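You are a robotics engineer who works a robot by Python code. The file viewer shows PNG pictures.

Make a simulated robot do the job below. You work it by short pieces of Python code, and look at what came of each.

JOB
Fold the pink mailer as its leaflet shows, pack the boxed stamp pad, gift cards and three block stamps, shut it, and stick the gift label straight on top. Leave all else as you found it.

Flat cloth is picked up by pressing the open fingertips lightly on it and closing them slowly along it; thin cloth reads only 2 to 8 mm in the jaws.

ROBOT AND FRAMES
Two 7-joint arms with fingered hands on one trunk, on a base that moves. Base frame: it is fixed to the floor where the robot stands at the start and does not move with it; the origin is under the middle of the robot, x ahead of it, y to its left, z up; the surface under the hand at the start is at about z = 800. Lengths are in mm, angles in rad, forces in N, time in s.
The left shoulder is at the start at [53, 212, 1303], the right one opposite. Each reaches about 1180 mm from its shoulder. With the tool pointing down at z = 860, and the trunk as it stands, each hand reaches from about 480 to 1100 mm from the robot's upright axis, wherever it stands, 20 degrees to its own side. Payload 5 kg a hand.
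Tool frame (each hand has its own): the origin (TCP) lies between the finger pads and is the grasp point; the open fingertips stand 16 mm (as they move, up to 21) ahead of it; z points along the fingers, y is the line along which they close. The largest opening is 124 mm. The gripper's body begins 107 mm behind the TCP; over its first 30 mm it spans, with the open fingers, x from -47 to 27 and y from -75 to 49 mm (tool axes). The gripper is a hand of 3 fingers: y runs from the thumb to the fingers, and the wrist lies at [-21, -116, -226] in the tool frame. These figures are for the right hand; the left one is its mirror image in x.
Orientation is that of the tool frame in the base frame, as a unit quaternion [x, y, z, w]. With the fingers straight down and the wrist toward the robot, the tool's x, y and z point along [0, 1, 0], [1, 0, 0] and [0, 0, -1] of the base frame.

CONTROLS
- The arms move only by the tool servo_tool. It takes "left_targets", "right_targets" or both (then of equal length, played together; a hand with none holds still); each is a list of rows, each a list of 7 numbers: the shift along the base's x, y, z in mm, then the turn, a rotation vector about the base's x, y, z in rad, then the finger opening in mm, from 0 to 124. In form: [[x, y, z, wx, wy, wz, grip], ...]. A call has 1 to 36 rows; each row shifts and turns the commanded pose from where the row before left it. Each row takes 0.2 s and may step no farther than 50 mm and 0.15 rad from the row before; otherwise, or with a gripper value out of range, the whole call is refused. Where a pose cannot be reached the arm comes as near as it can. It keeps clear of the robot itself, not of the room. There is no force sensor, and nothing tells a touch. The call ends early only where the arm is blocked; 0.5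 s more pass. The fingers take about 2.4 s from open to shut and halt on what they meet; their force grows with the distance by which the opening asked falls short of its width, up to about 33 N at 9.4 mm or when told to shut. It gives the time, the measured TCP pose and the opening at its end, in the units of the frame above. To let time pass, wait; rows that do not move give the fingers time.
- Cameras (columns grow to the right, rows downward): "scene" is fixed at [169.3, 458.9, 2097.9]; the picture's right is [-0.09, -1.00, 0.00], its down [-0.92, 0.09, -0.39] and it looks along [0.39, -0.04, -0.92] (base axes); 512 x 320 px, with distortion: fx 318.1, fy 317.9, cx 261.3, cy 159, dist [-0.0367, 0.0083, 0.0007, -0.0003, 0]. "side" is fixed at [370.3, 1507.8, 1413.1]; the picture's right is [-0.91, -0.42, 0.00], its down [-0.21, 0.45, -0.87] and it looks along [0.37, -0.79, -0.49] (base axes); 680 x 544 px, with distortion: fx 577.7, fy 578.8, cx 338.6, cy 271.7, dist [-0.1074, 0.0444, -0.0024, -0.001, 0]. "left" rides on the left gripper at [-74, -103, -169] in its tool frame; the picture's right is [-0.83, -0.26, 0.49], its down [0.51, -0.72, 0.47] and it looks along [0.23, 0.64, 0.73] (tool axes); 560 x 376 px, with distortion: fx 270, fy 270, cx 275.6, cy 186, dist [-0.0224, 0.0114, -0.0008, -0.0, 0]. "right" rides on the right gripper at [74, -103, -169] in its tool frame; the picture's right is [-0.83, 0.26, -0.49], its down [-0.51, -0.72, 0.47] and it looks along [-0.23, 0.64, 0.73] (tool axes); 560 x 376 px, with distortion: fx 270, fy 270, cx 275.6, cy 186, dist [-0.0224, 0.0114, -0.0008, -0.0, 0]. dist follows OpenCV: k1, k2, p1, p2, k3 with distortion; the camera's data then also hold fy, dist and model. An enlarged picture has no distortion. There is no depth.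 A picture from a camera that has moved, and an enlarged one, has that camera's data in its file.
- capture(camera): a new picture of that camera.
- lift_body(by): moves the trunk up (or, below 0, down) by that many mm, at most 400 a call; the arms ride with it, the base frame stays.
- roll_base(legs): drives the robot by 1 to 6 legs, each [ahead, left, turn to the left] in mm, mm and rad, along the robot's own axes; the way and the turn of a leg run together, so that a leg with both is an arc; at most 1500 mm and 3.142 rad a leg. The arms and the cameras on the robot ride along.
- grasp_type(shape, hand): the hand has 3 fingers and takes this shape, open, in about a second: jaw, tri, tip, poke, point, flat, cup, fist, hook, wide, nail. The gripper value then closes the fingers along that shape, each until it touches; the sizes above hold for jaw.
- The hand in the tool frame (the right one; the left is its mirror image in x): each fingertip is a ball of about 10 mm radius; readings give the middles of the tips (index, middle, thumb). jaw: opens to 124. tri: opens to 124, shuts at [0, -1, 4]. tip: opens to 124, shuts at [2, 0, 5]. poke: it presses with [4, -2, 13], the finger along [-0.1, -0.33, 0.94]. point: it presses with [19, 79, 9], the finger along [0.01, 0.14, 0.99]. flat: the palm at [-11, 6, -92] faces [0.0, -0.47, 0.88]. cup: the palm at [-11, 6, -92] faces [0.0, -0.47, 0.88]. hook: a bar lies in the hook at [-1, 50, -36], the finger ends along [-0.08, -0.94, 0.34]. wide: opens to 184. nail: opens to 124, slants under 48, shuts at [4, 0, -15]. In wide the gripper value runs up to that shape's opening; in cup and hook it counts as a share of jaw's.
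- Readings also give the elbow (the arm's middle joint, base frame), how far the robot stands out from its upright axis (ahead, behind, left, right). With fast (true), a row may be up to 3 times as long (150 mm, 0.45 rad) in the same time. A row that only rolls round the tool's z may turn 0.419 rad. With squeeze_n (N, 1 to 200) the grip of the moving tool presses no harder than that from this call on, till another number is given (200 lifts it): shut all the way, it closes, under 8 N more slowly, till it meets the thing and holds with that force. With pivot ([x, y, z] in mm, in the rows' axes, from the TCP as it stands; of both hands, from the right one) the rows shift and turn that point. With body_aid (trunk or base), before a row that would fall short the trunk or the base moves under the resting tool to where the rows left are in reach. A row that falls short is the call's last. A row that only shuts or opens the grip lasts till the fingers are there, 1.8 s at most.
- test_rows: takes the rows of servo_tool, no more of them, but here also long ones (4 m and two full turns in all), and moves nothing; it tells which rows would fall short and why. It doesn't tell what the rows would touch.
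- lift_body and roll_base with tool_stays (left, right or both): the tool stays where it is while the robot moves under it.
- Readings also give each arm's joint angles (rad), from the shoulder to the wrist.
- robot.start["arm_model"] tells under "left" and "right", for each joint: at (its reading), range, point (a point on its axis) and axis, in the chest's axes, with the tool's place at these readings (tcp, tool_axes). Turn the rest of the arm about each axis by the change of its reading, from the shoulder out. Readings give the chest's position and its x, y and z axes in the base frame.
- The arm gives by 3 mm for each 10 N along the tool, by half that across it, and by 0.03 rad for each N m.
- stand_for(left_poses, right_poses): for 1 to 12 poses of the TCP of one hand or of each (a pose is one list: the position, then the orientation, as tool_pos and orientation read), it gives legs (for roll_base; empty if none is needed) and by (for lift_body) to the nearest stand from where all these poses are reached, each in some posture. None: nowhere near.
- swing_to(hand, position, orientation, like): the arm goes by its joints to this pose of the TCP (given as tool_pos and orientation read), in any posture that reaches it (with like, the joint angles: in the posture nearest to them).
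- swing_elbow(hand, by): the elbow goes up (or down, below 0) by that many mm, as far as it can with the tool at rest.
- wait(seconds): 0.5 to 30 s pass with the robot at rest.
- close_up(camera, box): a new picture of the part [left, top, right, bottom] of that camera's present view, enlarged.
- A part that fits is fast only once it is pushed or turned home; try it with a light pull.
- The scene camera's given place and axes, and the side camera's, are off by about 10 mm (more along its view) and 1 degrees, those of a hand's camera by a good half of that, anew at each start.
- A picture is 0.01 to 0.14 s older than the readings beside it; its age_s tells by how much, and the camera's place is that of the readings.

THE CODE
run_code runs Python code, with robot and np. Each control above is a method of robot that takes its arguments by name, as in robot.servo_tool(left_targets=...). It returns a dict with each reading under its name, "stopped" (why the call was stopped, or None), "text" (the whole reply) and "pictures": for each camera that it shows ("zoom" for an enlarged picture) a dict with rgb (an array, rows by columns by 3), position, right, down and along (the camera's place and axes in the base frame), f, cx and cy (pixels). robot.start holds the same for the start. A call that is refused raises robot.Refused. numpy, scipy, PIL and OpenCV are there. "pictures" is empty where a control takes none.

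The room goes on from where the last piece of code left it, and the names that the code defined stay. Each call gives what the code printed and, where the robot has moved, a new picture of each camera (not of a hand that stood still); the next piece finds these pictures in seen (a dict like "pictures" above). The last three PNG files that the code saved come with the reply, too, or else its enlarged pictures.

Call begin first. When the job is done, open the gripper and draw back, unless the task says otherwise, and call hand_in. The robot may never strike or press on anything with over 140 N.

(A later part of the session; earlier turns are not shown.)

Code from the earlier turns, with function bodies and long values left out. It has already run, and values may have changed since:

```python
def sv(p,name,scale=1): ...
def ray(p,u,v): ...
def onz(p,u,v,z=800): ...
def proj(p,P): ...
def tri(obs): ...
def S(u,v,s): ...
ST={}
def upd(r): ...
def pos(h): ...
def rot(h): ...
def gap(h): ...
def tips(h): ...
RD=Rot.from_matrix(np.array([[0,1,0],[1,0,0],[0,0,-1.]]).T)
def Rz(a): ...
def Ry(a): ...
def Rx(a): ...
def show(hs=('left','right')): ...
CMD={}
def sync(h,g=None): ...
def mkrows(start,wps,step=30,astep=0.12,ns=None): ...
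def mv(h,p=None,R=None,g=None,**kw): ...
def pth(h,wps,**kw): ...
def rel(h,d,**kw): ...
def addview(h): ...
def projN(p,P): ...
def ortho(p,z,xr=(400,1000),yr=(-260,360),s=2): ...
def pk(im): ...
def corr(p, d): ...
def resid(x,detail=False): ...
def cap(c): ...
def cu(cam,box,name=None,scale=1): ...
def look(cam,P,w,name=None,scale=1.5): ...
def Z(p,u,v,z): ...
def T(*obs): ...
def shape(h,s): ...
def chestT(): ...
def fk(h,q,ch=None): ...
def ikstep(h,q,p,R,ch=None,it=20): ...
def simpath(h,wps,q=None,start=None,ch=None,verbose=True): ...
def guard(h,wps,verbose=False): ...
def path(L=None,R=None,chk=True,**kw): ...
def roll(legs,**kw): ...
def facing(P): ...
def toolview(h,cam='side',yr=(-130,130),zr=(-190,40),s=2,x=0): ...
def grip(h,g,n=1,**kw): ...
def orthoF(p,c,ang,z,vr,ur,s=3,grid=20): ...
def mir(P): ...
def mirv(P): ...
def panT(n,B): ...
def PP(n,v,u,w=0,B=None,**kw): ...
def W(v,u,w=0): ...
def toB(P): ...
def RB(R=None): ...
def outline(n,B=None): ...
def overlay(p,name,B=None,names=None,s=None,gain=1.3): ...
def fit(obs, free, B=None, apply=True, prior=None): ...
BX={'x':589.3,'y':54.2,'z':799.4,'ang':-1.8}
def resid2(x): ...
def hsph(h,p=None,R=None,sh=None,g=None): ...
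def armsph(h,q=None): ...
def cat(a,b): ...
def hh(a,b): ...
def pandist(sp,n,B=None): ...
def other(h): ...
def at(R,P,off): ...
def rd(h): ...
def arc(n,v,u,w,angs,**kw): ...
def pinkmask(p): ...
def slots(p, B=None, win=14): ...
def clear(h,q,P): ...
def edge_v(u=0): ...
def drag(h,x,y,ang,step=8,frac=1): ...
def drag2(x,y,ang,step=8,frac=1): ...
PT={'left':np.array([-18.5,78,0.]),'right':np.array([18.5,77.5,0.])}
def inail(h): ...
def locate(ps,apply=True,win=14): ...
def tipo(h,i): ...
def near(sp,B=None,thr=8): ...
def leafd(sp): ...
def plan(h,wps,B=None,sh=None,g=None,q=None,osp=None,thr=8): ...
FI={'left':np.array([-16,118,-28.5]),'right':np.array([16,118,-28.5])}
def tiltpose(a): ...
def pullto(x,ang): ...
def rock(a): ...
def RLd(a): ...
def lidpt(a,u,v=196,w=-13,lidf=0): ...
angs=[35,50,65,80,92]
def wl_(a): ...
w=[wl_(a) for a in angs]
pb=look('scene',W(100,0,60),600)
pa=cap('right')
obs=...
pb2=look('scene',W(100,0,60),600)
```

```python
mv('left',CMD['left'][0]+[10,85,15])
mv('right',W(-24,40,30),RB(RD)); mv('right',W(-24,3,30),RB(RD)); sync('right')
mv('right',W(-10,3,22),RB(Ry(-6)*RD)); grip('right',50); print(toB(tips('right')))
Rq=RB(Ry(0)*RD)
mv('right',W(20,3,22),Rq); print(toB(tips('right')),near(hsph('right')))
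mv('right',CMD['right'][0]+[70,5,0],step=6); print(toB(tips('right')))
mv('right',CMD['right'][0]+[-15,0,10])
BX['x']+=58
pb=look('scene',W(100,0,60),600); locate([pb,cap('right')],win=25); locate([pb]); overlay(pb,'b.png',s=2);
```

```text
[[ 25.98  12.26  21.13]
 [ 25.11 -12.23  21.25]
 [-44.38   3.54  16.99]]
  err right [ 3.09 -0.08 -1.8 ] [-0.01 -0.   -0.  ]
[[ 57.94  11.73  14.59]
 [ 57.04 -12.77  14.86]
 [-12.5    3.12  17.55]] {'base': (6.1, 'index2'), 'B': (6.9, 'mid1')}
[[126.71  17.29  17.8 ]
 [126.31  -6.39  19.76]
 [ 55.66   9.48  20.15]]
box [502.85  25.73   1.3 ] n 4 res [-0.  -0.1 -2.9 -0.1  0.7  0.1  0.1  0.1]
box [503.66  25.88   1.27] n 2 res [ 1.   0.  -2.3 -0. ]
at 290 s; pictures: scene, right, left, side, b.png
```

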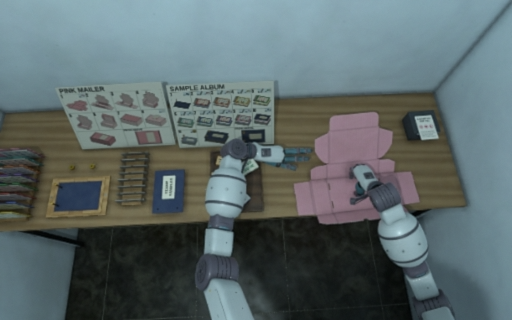

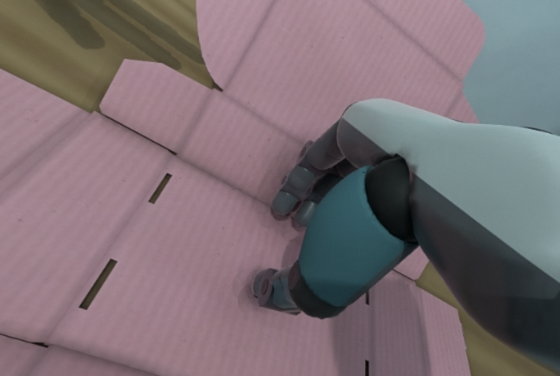

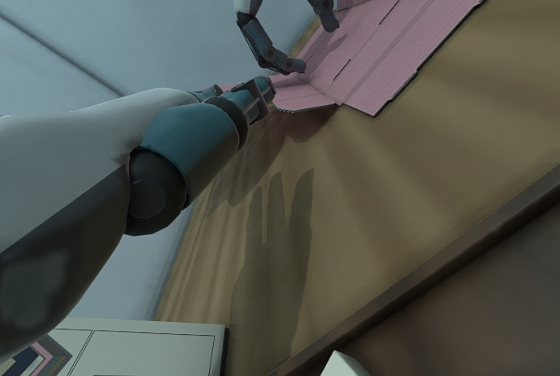

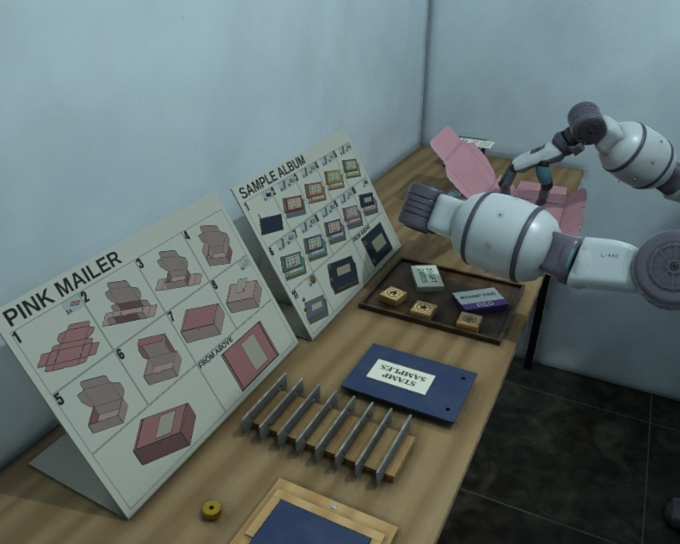

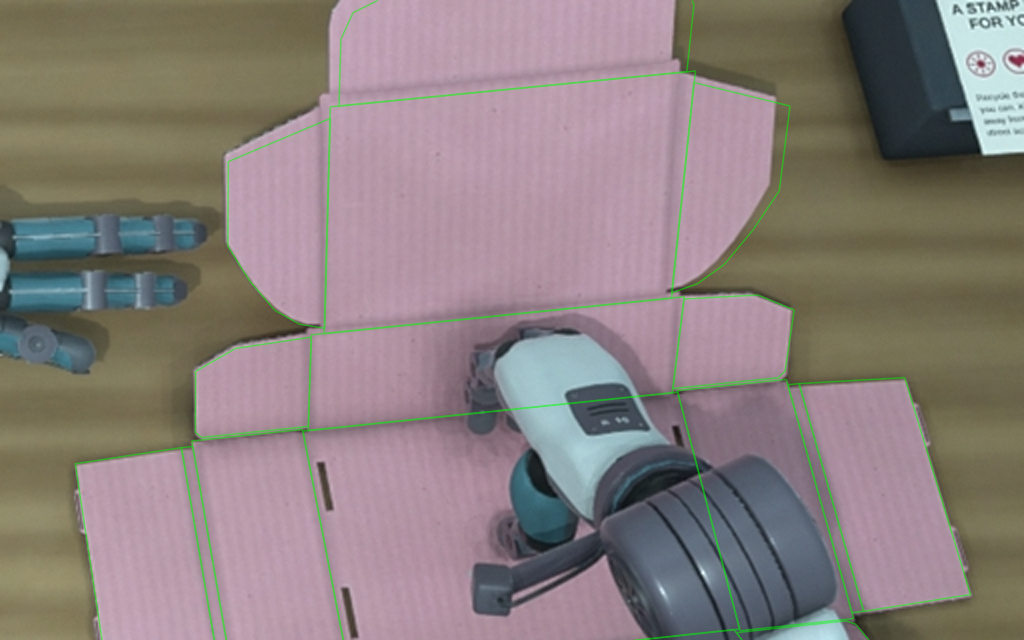

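```python
BX.update(x=502.9,y=25.7,ang=1.3,B=48)
mv('right',W(-60,20,70),RB(RD)); shape('right','point'); sync('right')
RP=RB(Rz(8)*Ry(2)*RD)
w=[(at(RP,W(-5,55,50),PT['right']),RP),(at(RP,W(-5,55,12),PT['right']),RP)]
plan('right',w,B=dict(BX,B=122,lid=3)); pth('right',w); mv('right',at(RP,W(-5,55,2),PT['right']),RP,step=4); rd('right')
def wl_(a,u=122): return (at(RLd(a),lidpt(a,u),FI['left']),RLd(a))
angs=[50,65,80,95,108,121]
pre=[wl_(36,205),wl_(36)]
w=[wl_(a) for a in angs]
plan('left',pre+w,B=[BX,BX]+[dict(BX,B=a-1,lid=3,fL=12) for a in angs])
pth('left',pre); pth('left',w,step=10,astep=0.05); rd('right')
pb=look('scene',W(20,0,80),600); pa=cap('left'); pc=cap('side'); locate([pb,cap('right')]); BX.update(B=120,lid=3,fL=12); overlay(pb,'b.png',s=2); overlay(pa,'a.png',s=1.6);
```

```text
right point 0.0 [[19.7, 79.6, -1.4], [-13.0, -8.9, -67.0], [23.3, 40.0, -32.4]]
0 [423.  50. 855.] q [ 2.2  0.3 -1.6  0.3]     {'lid': (-6.3, 'mid0'), 'tuck': (1.8, 'palm')}
1 [423.  50. 817.] q [ 2.2  0.3 -1.5  0.3]     {'base': (0.1, 'index2'), 'table': (2.1, 'index2')}
  err right [-1.91  0.1   4.9 ] [ 0.   -0.02 -0.  ]
[423.2  49.8 806.7] [421.3  49.9 811.6] [0.004, -0.02, -0.004] [[18.8, 78.3, 0.8], [-13.2, -8.0, -69.2], [23.5, 36.9, -31.6]] 0.0
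0 [711. 333. 796.] q [ 0.9  1.6 -1.3 -1.7]     {}
1 [712. 250. 796.] q [ 0.9  1.6 -1.2 -1.7]     {}
2 [701. 250. 823.] q [ 1.1  1.6 -1.1 -1.6]     {'fL': (5.4, 'index1')}
3 [682. 250. 848.] q [ 1.3  1.5 -1.1 -1.6]     {'fL': (5.7, 'index1')}
4 [659. 249. 866.] q [ 1.4  1.5 -1.  -1.6]     {'fL': (6.0, 'index1')}
5 [633. 249. 876.] q [ 1.5  1.4 -1.  -1.6]     {'fL': (6.3, 'index1')}
6 [609. 248. 879.] q [ 1.6  1.4 -0.9 -1.7]     {'fL': (6.7, 'index1')}
7 [586. 248. 876.] q [ 1.7  1.4 -0.8 -1.7]     {'fL': (6.7, 'index2')}
  err left [ 0.8  -0.86 -2.31] [-0. -0. -0.]
  err left [ 1.7  -0.7  -3.59] [-0.  0.  0.]
[423.2  49.8 806.7] [422.5  50.2 811.2] [0.005, -0.023, -0.004] [[18.8, 78.3, 0.8], [-13.2, -8.0, -69.2], [23.5, 36.9, -31.6]] 119.0
box [502.78  25.61   1.17] n 4 res [ 0.3 -0.1 -0.   0.1 -0.2 -0.4 -0.   0.4]
at 301 s; pictures: scene, right, left, side, b.png, a.png
```

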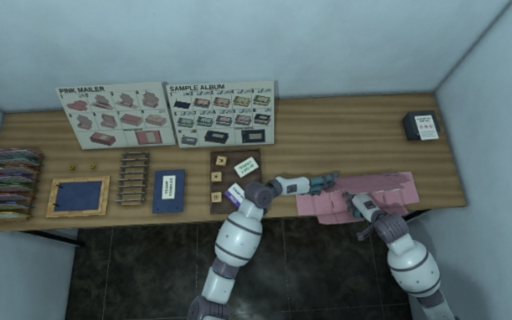

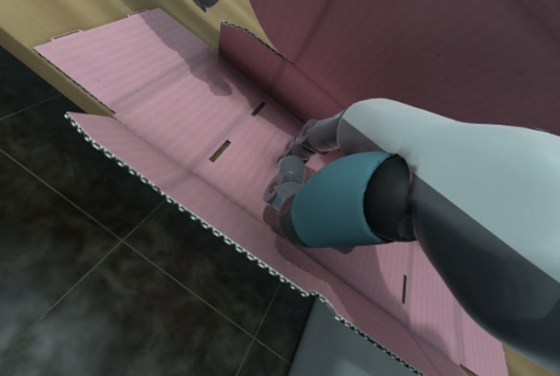

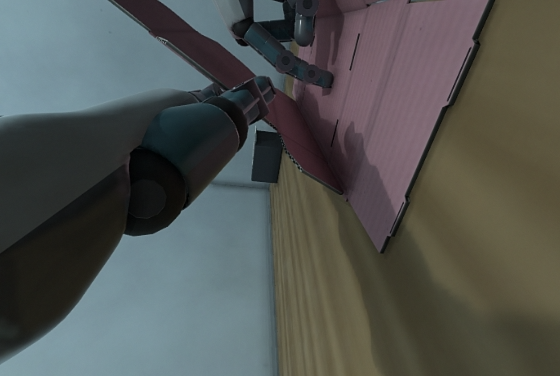

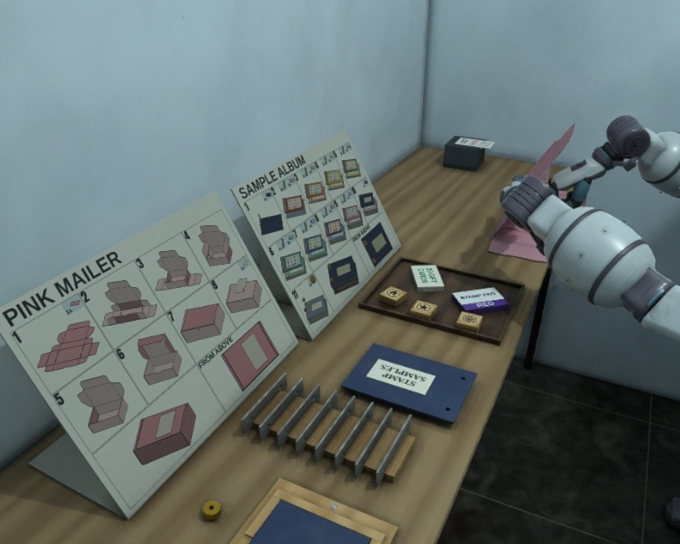

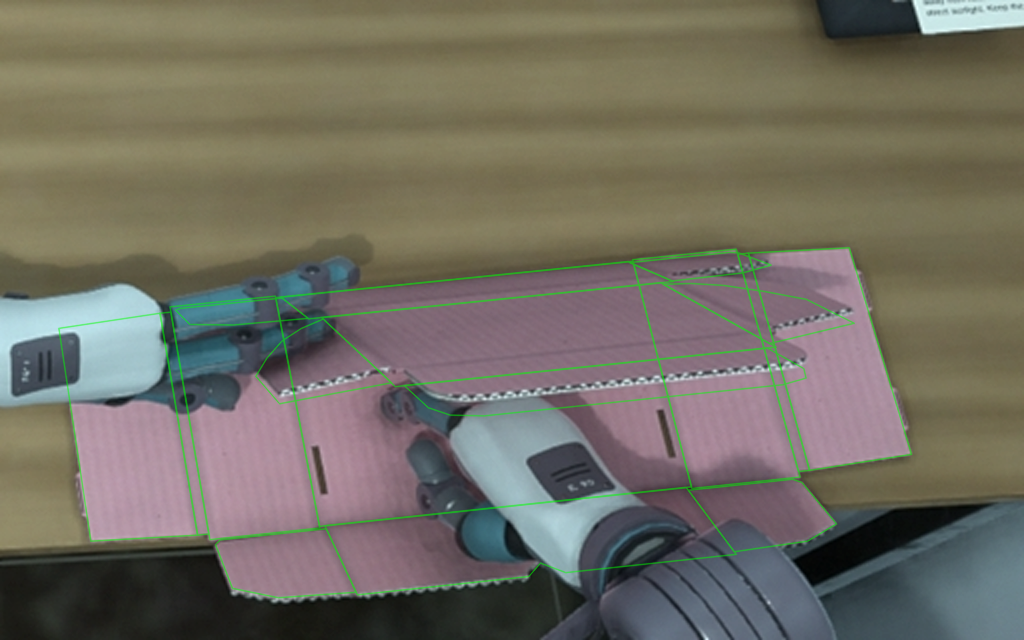

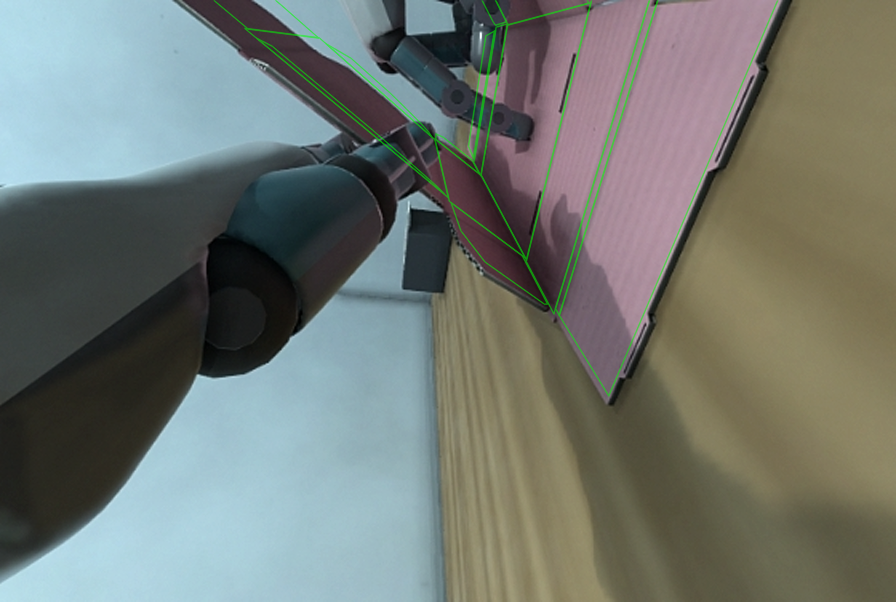

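```python
fit([(pb,851,310,'fR',258.5,-163),(pb,768,262,'eBR',124,-182),(pb,279,395,'fL',258.5,163),(pb,404,372,'lid',286,105),(pa,482,270,'eBL',124,182),(pa,248,55,'fL',258.5,163)],['B','lid','fL'])
pth('left',[wl_(105),wl_(90),wl_(75),wl_(62)],step=10,astep=0.05)
pb=look('scene',W(60,0,80),600); pa=cap('right'); BX.update(B=80,lid=0,fL=0); overlay(pb,'b.png',s=2); overlay(pa,'a.png',s=1.6);
```

```text
{'B': 117.9, 'lid': 2.8, 'fL': 11.9} res [ 1.5  0.2  1.7 -0.2 -0.3 -2.3 -5.6 -0.3  0.1 -3.   7.9  2.5]
  err left [ 1.63 -0.56 -3.72] [-0.   -0.01 -0.01]
at 304 s; pictures: scene, right, left, side, b.png, a.png
```

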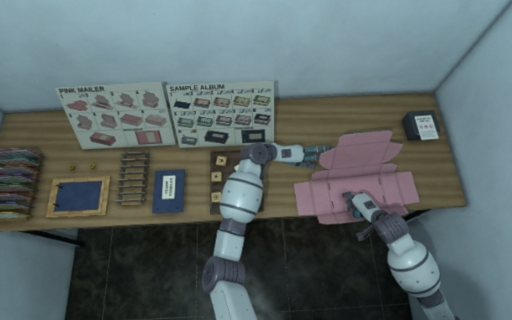

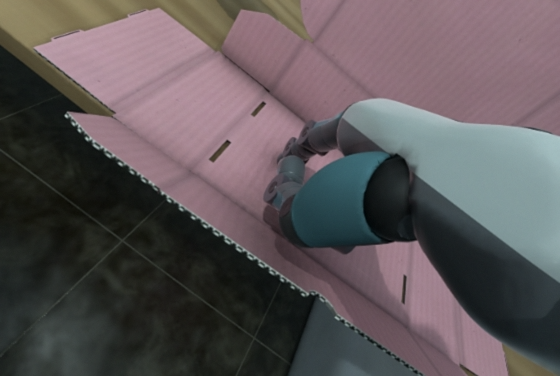

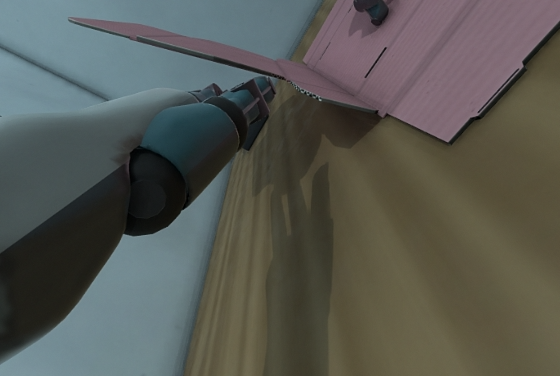

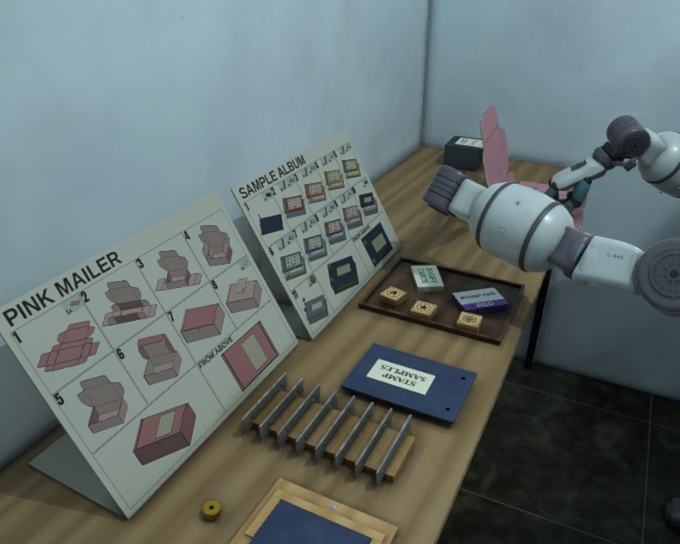

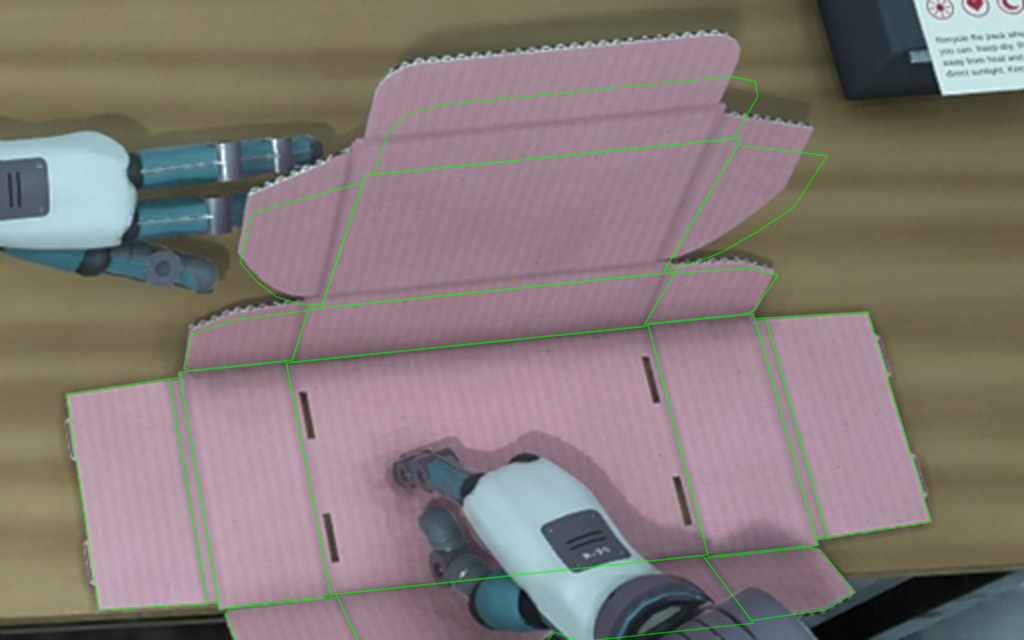

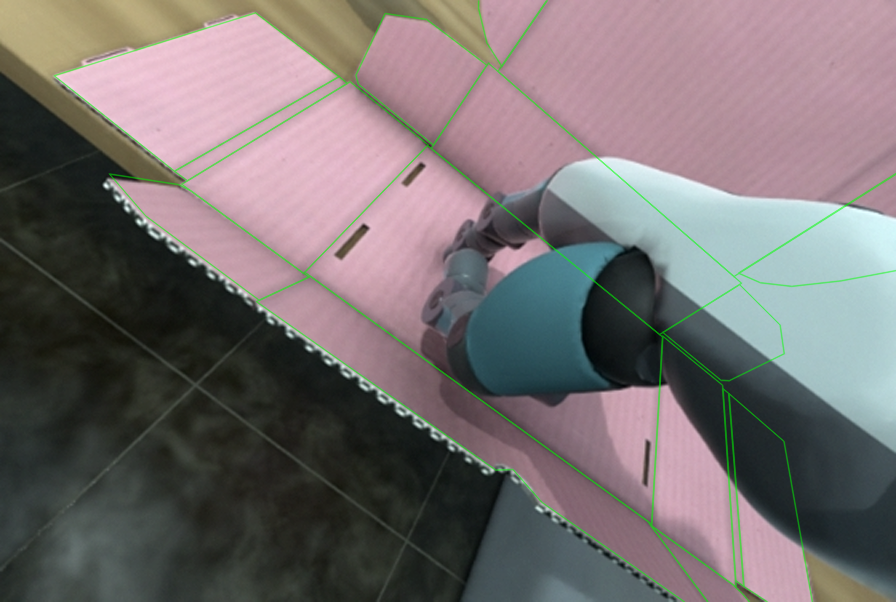

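```python
fit([(pb,724,105,'lid',286,-105),(pb,354,141,'lid',286,105),(pb,812,128,'fR',258.5,-163),(pb,773,270,'eBR',124,-182),(pb,190,327,'eBL',124,182),(pb,247,195,'fL',258.5,163)],['B','lid','fL'])
print(near(hsph('left'),thr=30))
```

```text
{'B': 74.9, 'lid': -1.9, 'fL': 8.0} res [ 1.9 -0.6  0.1 -0.1  1.1 -0.7  1.3 -0.9 -0.2  0.5  1.2 -0.5]
{'eBL': (26.7, 'thumb2'), 'fL': (25.4, 'thumb2')}
at 304 s; pictures: none, as the robot has not moved
```

```python
rel('right',[0,0,14]); RP=RB(Rz(8)*Ry(-4)*RD)
w=[(at(RP,W(-26,55,17),PT['right']),RP),(at(RP,W(-26,55,2),PT['right']),RP)]
plan('right',w,B=dict(BX,B=133,lid=4),thr=25); pth('right',w,step=5); rd('right')
def RLd(a): return RB(Ry(-np.interp(a,[0,90,140],[0,36,70]))*Rz(-90)*Ry(-23)*RD)
angs=[75,90,105,120,134]
w=[wl_(a) for a in angs]
plan('left',w,B=[dict(BX,B=a-2,lid=3,fL=12) for a in angs])
pth('left',w,step=10,astep=0.05); rd('right')
pb0=look('scene',W(20,0,80),600); pa0=cap('left'); locate([pb0,cap('right')]); BX.update(B=131,lid=3,fL=12); overlay(pb0,'c.png',s=2)
pth('left',[wl_(a) for a in(120,105,90,75)],step=10,astep=0.05)
pb=look('scene',W(60,0,80),600); pa=cap('left'); BX.update(B=88,lid=-1,fL=8); overlay(pb,'b.png',s=2);
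```

```text
0 [402.  49. 814.] q [ 2.2  0.2 -1.3  0.3]     {'base': (5.1, 'index2'), 'F': (10.4, 'thumb1'), 'lid': (5.2, 'mid0'), 'tuck': (11.1, 'palm'), 'table': (7.1, 'index2')}
1 [402.  49. 799.] q [ 2.2  0.2 -1.3  0.3]     {'base': (-9.9, 'index2'), 'F': (-3.3, 'thumb0'), 'lid': (16.2, 'mid0'), 'tuck': (24.4, 'palm'), 'table': (-7.9, 'index2')}
  err right [-0.49 -0.08  2.81] [ 0.   -0.02  0.  ]
[402.3  49.5 798.6] [401.8  49.4 801.4] [0.004, -0.018, 0.002] [[18.4, 77.8, -1.3], [-13.2, -8.0, -69.2], [22.3, 36.4, -33.0]] 118.8
0 [668. 249. 860.] q [ 1.4  1.5 -1.1 -1.6]     {'fL': (3.7, 'index1')}
1 [642. 248. 874.] q [ 1.5  1.5 -1.  -1.6]     {'fL': (4.1, 'index1')}
2 [618. 248. 884.] q [ 1.6  1.4 -0.9 -1.7]     {'fL': (4.3, 'index1')}
3 [593. 247. 887.] q [ 1.7  1.4 -0.8 -1.9]     {'fL': (4.5, 'index1')}
4 [571. 247. 883.] q [ 1.8  1.4 -0.7 -2.1]     {'fL': (4.8, 'index1')}
[402.3  49.5 798.6] [402.9  49.4 803.8] [0.005, -0.023, -0.001] [[18.5, 77.2, 1.0], [-13.2, -8.0, -69.2], [22.3, 36.4, -33.0]] 0.0
box [502.78  25.58   1.5 ] n 2 res [ 0.  -0.1 -0.   0.1]
  err left [ 0.95 -0.68 -3.59] [-0. -0. -0.]
at 314 s; pictures: scene, right, left, side, c.png, b.png
```

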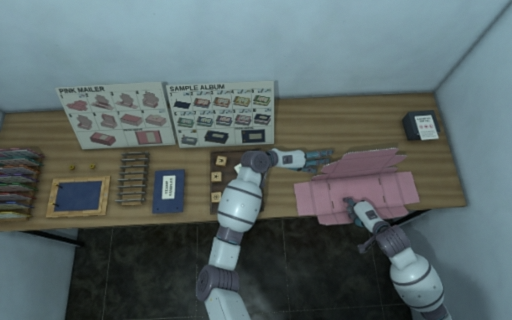

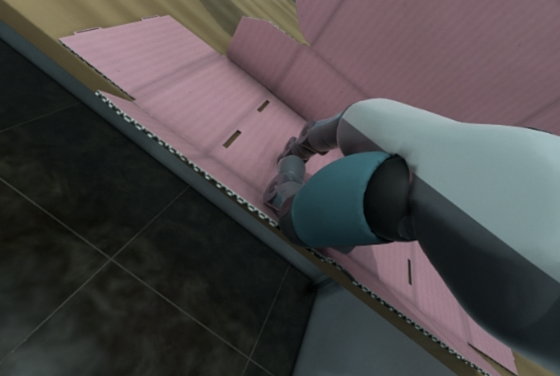

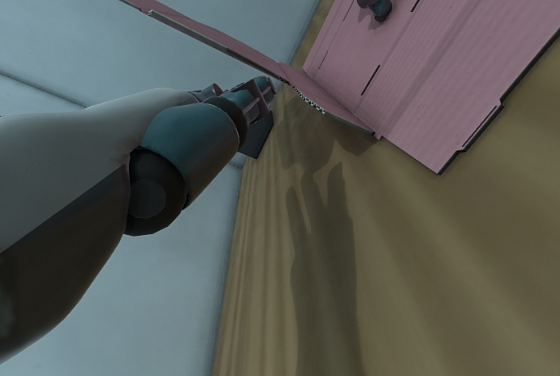

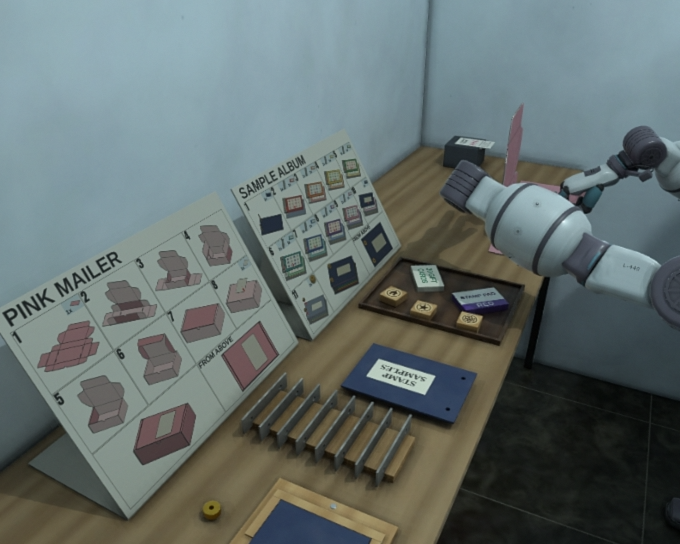

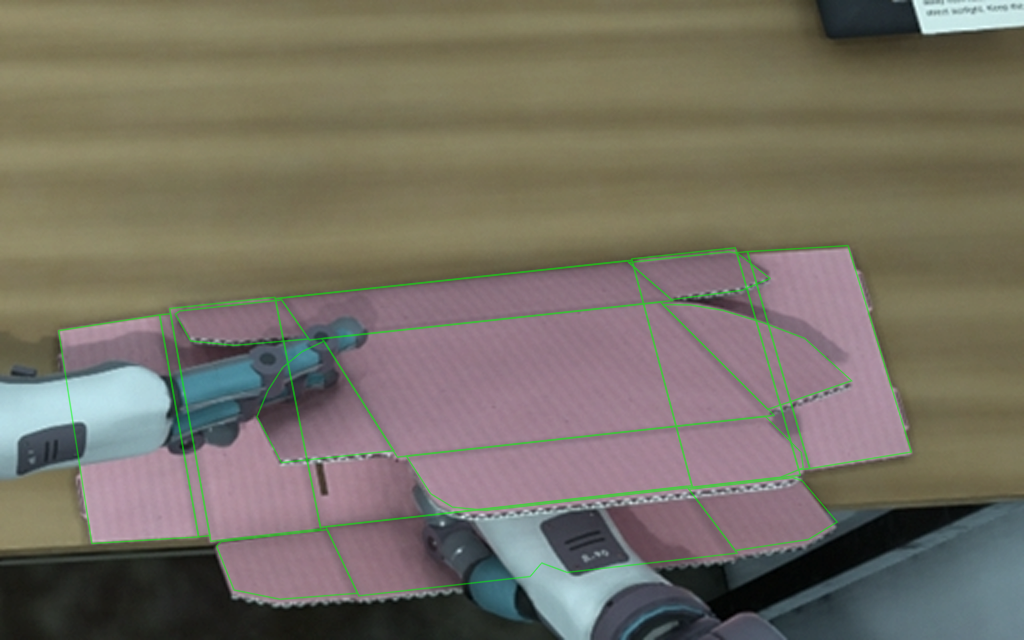

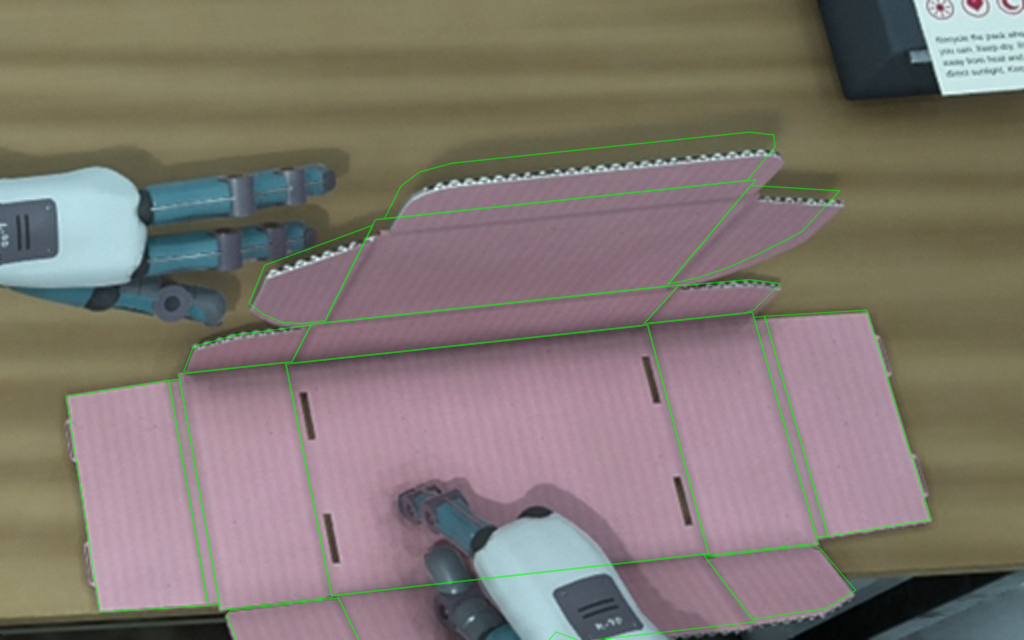

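```python
fit([(pb,759,198,'lid',286,-105),(pb,376,234,'lid',286,105),(pb,843,206,'fR',258.5,-163),(pb,780,286,'eBR',124,-182),(pb,194,349,'eBL',124,182),(pb,268,277,'fL',258.5,163)],['B','lid','fL'])
BX['F']=39
mv('left',CMD['left'][0]+[0,110,30]); mv('left',W(-30,330,150),RB(Rz(-80)*Ry(8)*RD)); sync('left'); shape('left','point')
rel('right',[0,0,50]); sync('right')
def RF(a): return RB(Rz(0)*Ry(np.interp(a,[42,130],[-10,8]))*RD)
u0=-24
def wf(a): return (at(RF(a),PP('F',-129,u0,-12,F=a),PT['right']),RF(a))
pre=[(at(RF(42),W(-110,u0,85),PT['right']),RF(42)),(at(RF(42),W(-158,u0,62),PT['right']),RF(42)),(at(RF(42),W(-155,u0,27),PT['right']),RF(42))]
RH=RB(Rz(-80)*Ry(8)*RD)
wl=[(at(RH,W(8,5,100),PT['left']),RH),(at(RH,W(8,5,13),PT['left']),RH)]
angs=[39,50,65,80,95,110,120,130]
plan('right',pre+[wf(a) for a in angs],B=[BX]*3+[dict(BX,F=a) for a in angs],osp=hsph('left',*wl[1]))
plan('left',wl,B=dict(BX,F=115),thr=25,osp=hsph('right',*pre[2]))
```

```text
{'B': 90.2, 'lid': -0.2, 'fL': 6.8} res [ 1.  -1.2  1.5  1.2  0.4 -0.9  0.4  0.1 -0.4  0.  -0.9  0.3]
  err left [ 0.75  0.92 -3.79] [-0.   -0.01 -0.  ]
  err left [ 0.53 -0.39 -3.3 ] [-0.   -0.01 -0.  ]
left point 119.1 [[-18.5, 79.3, -0.5], [14.1, -9.5, -65.8], [-25.4, 41.1, -32.8]]
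  err right [-1.99  1.72 -0.19] [-0. -0.  0.]
0 [318. -22. 874.] q [ 2.5  0.2 -1.3  0.4]     {}
1 [270. -23. 851.] q [ 2.5  0.  -1.1  1. ] e17 wall -57   {}
2 [273. -23. 816.] q [ 2.5 -0.  -1.1  1. ]  wall -45   {}
3 [303. -22. 814.] q [ 2.4  0.  -1.1  1. ]  wall -38   {'F': (-2.2, 'index1')}
4 [309. -22. 825.] q [ 2.4  0.1 -1.1  1. ]  wall -40   {'F': (0.2, 'index2')}
5 [319. -22. 840.] q [ 2.4  0.2 -1.2  0.9]  wall -42   {'F': (1.3, 'index2')}
6 [331. -21. 851.] q [ 2.4  0.3 -1.3  0.9]  wall -39   {'F': (0.8, 'index2')}
7 [345. -21. 859.] q [ 2.4  0.4 -1.3  0.9]  wall -33   {'F': (0.3, 'index2')}
8 [360. -21. 863.] q [ 2.3  0.5 -1.4  0.8]  wall -25   {'F': (-0.2, 'index2')}
9 [370. -20. 864.] q [ 2.3  0.5 -1.4  0.8]  wall -19  hh (55, 'index2', 'index1') {'F': (-0.5, 'index2')}
10 [379. -20. 863.] q [ 2.3  0.6 -1.5  0.8]  wall -12  hh (47, 'index2', 'index1') {'F': (-0.8, 'index2')}
0 [513. 110. 913.] q [ 1.6  1.  -1.5 -0.4]     {'lid': (16.6, 'palm'), 'tuck': (16.6, 'palm')}
1 [513. 110. 826.] q [ 1.5  1.  -1.4 -0.4]     {'base': (1.2, 'index2'), 'lid': (16.5, 'palm'), 'fL': (5.8, 'wrist'), 'tuck': (21.9, 'wrist'), 'table': (3.2, 'index2')}
at 321 s; pictures: scene, right, left, side
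```

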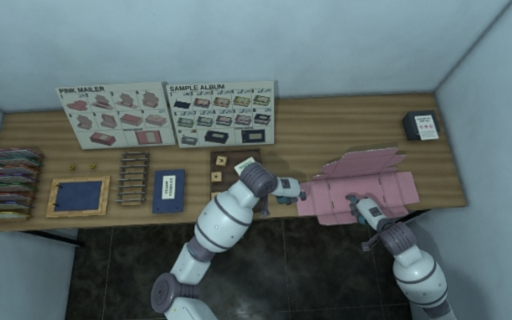

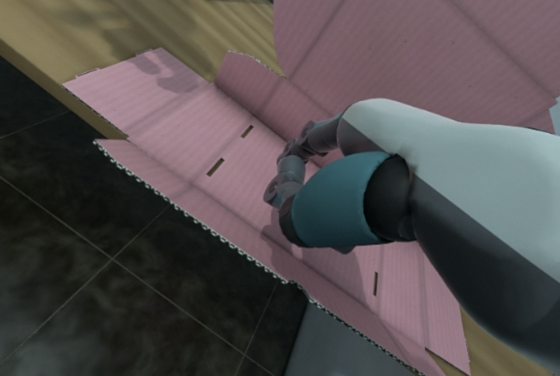

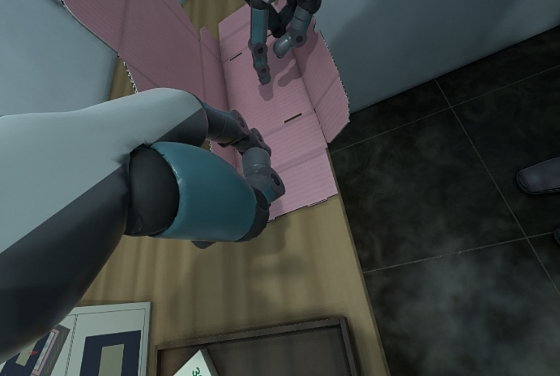

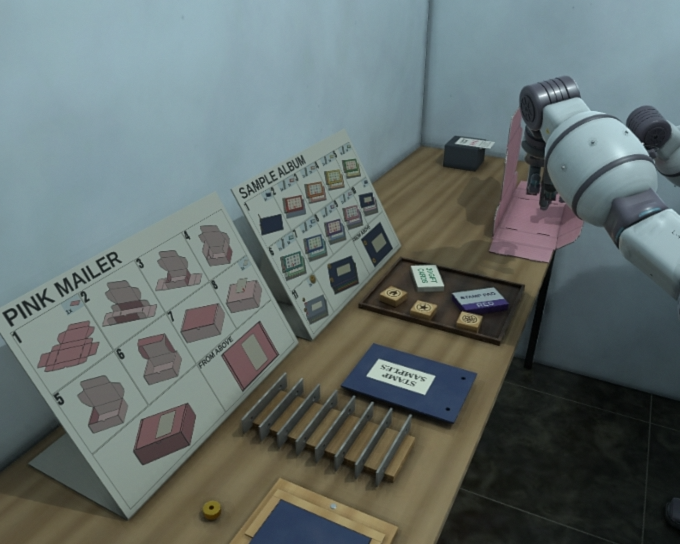

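```python
def grabF(u=-30,pitch=-37,v=-126,sq=15,g=45):
    Rg=RB(Ry(pitch)*RD); G=PP('F',v,u,-1)-Rg.apply([0,0,4])
    w=[(G+Rg.apply([0,0,-45]),Rg,g),(G,Rg,g)]
    plan('right',w); pth('right',w); print(grip('right',0,squeeze_n=sq),ST['right_fingertips'])
def letgo(h='right',g=45,d=45):
    grip(h,g,squeeze_n=200); rel(h,CMD[h][1].apply([0,0,-d]),step=12)
mv('left',W(-10,380,170))
mv('right',W(-90,0,110),RB(Ry(-20)*RD)); shape('right','jaw'); grip('right',45)
grabF(u=-28)
drag('right',575,90,-0.5,step=10)
pc=look('scene',W(40,0,40),600); locate([pc],win=25); locate([pc]); overlay(pc,'b.png'); rd('right')
```

```text
err right [ 1.29 -1.93  1.2 ] [-0.    0.01 -0.  ]
right jaw 113.4 [[8.9, 70.6, 3.6], [-14.5, 62.1, 4.5], [1.7, -66.8, 3.9]]
0 [359.  -6. 873.] q [ 2.4 -0.2 -0.6  0.5]  rear 37   {}
1 [386.  -5. 837.] q [ 2.3 -0.2 -0.6  0.5]  rear 57   {}
  err right [ 1.   -2.72  1.66] [0.   0.01 0.  ]
2.5 [[8.4, 7.2, 5.5], [-14.8, 9.3, 3.8], [0.1, -12.4, 2.6]]
box [572.45  91.77   0.06] n 4 res [ 0.  -0.2  0.  -0.3  0.1  0.3 -0.1  0.3]
box [572.52  91.77   0.03] n 4 res [-0.  -0.1 -0.  -0.1  0.1  0.1 -0.1  0.1]
[457.3  63.  837.1] [457.8  62.6 837.6] [0.002, -0.002, 0.002] [[8.4, 7.2, 5.5], [-16.6, 9.0, 4.2], [0.1, -11.5, 2.7]] 1.1
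at 333 s; pictures: scene, right, left, side, b.png
```

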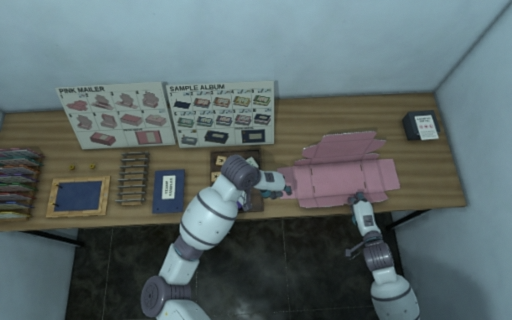

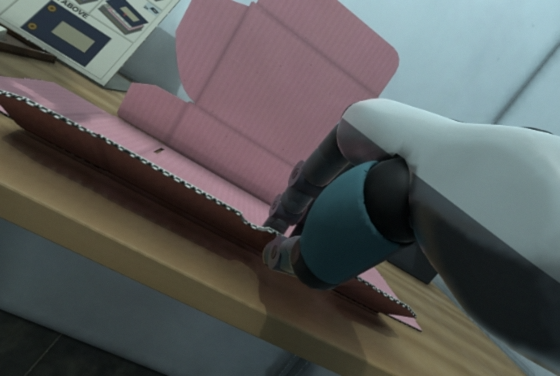

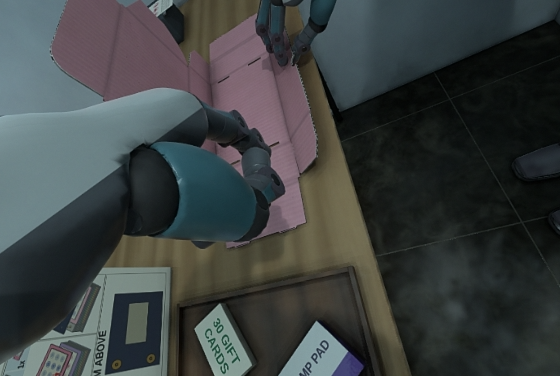

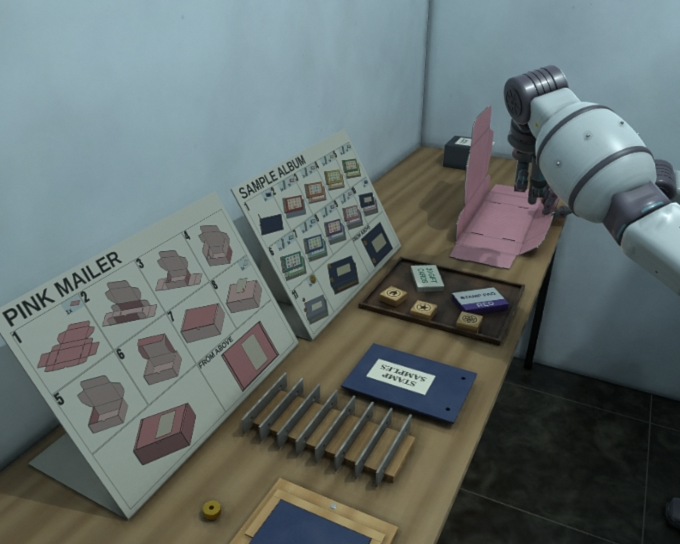

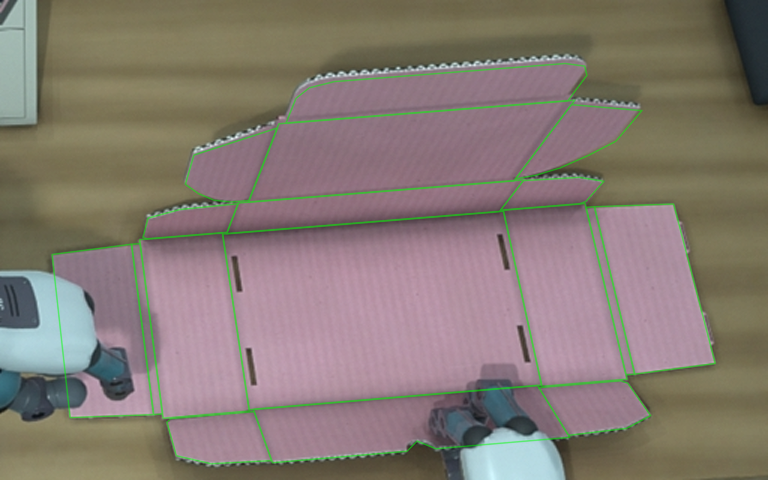

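```python
letgo()
mv('right',CMD['right'][0]+[-50,0,25],RF(42)); sync('right'); shape('right','point')
pc=look('scene',W(40,0,40),600); locate([pc])
RH=RB(Rz(-76)*Ry(8)*RD)
wl=[(at(RH,W(8,5,130),PT['left']),RH),(at(RH,W(8,5,13),PT['left']),RH)]
pre=[(at(RF(42),W(-160,u0,50),PT['right']),RF(42)),(at(RF(42),W(-155,u0,27),PT['right']),RF(42))]
angs=[39,50,65,80,95,110,120,130]
plan('right',pre+[wf(a) for a in angs],B=[BX]*2+[dict(BX,F=a) for a in angs],osp=hsph('left',*wl[1]))
plan('left',wl,B=dict(BX,F=115),thr=25,osp=hsph('right',*pre[1]))
pth('right',pre); pth('left',wl); mv('left',at(RH,W(8,5,0),PT['left']),RH,step=4); rd('left'); print(tips('left')[0])
```

```text
err right [ 2.47 -0.86  1.02] [0. 0. 0.]
right point 0.2 [[18.9, 82.4, -1.9], [-14.0, -9.5, -67.0], [23.5, 39.4, -33.0]]
box [572.89  91.9    0.03] n 4 res [ 0.  -0.2  0.  -0.3 -0.   0.3 -0.   0.2]
0 [337.  49. 839.] q [ 2.4 -0.  -1.3  0.3]     {}
1 [342.  49. 816.] q [ 2.4 -0.  -1.3  0.4]     {}
2 [372.  49. 814.] q [ 2.3 -0.  -1.3  0.3]     {'F': (-2.2, 'index1')}
3 [378.  49. 825.] q [ 2.3  0.  -1.3  0.3]     {'F': (0.2, 'index2')}
4 [388.  49. 840.] q [ 2.3  0.1 -1.4  0.3]     {'F': (1.3, 'index2')}
5 [400.  49. 851.] q [ 2.3  0.1 -1.5  0.3]     {'F': (0.8, 'index2')}
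6 [414.  49. 859.] q [ 2.3  0.1 -1.6  0.3]     {'F': (0.3, 'index2')}
7 [429.  49. 863.] q [ 2.2  0.2 -1.7  0.3]     {'F': (-0.2, 'index2')}
8 [439.  49. 864.] q [ 2.2  0.2 -1.7  0.3]    hh (54, 'index2', 'index1') {'F': (-0.5, 'index2')}
9 [448.  49. 863.] q [ 2.1  0.2 -1.8  0.3]    hh (46, 'index2', 'index1') {'F': (-0.8, 'index2')}
0 [580. 176. 943.] q [ 1.5  1.1 -1.5 -0.4]     {'tuck': (19.7, 'palm')}
1 [580. 176. 826.] q [ 1.4  1.  -1.4 -0.6]     {'base': (1.2, 'index2'), 'lid': (19.6, 'palm'), 'fL': (14.7, 'wrist'), 'table': (3.2, 'index2')}
  err left [ 1.49 -0.42  2.74] [0. 0. 0.]
  err left [ 1.39 -0.52  7.24] [-0.02 -0.    0.  ]
[580.1 176.3 812.9] [581.5 175.8 820.1] [-0.02, -0.002, 0.002] [[-18.0, 78.5, 0.4], [14.1, -8.8, -69.8], [-22.7, 36.8, -33.0]] 119.1
[583.07  95.86 810.42]
at 344 s; pictures: scene, right, left, side, 449_zoom.png
```

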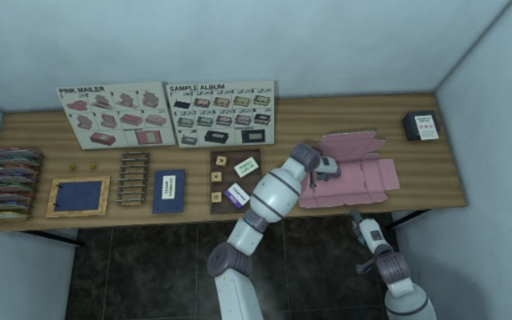

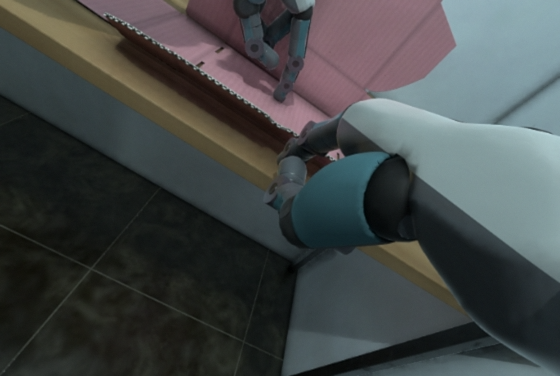

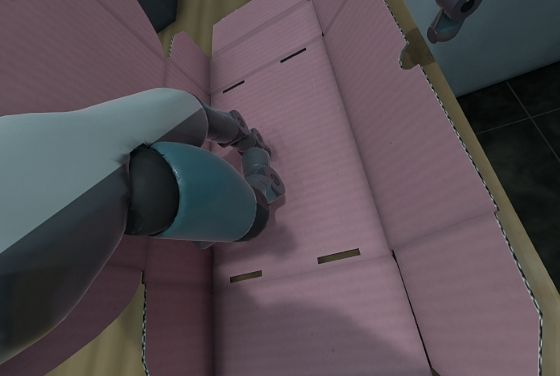

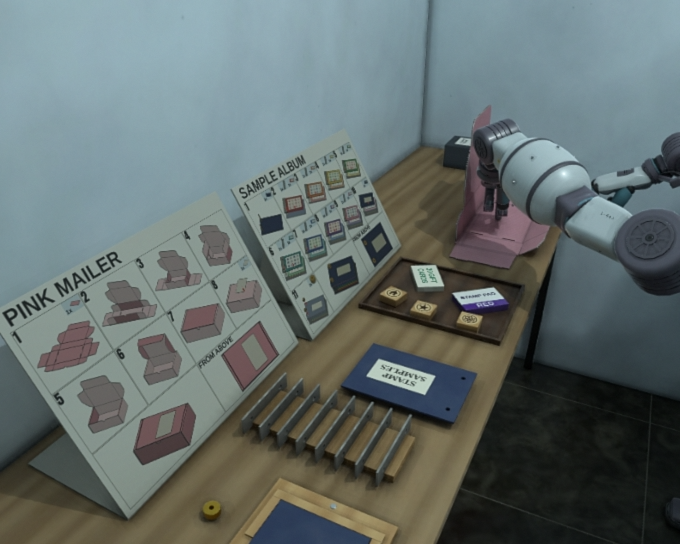

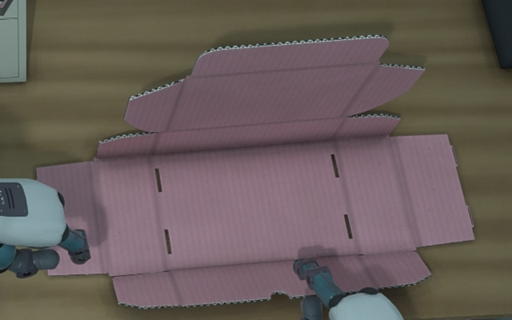

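```python
def overF(amax,start=(39,50,65,80,95),back=(100,85,70,58)):
    pth('right',[wf(a) for a in list(start)+[(start[-1]+amax)/2,amax]],step=7,astep=0.05); rd('left')
    pa=cap('left'); locate([pa]); overlay(pa,'a.png',B=dict(BX,F=amax),s=1.8)
    pth('right',[wf(a) for a in back],step=7,astep=0.05)
    pb=cap('left'); return pa,pb
pa,pb=overF(118)
overlay(pb,'b.png',B=dict(BX,F=80),s=1.8);
```

```text
err right [-0.3  -0.93  3.31] [0. 0. 0.]
[580.1 176.3 812.9] [581.4 173.9 818.4] [-0.024, -0.005, 0.008] [[-19.0, 77.2, -0.1], [14.1, -8.8, -69.8], [-22.7, 36.8, -33.0]] 0.0
box [575.77  90.33   0.68] n 2 res [ 0.  -0.5 -0.   0.5]
at 352 s; pictures: scene, right, side, a.png, b.png
```

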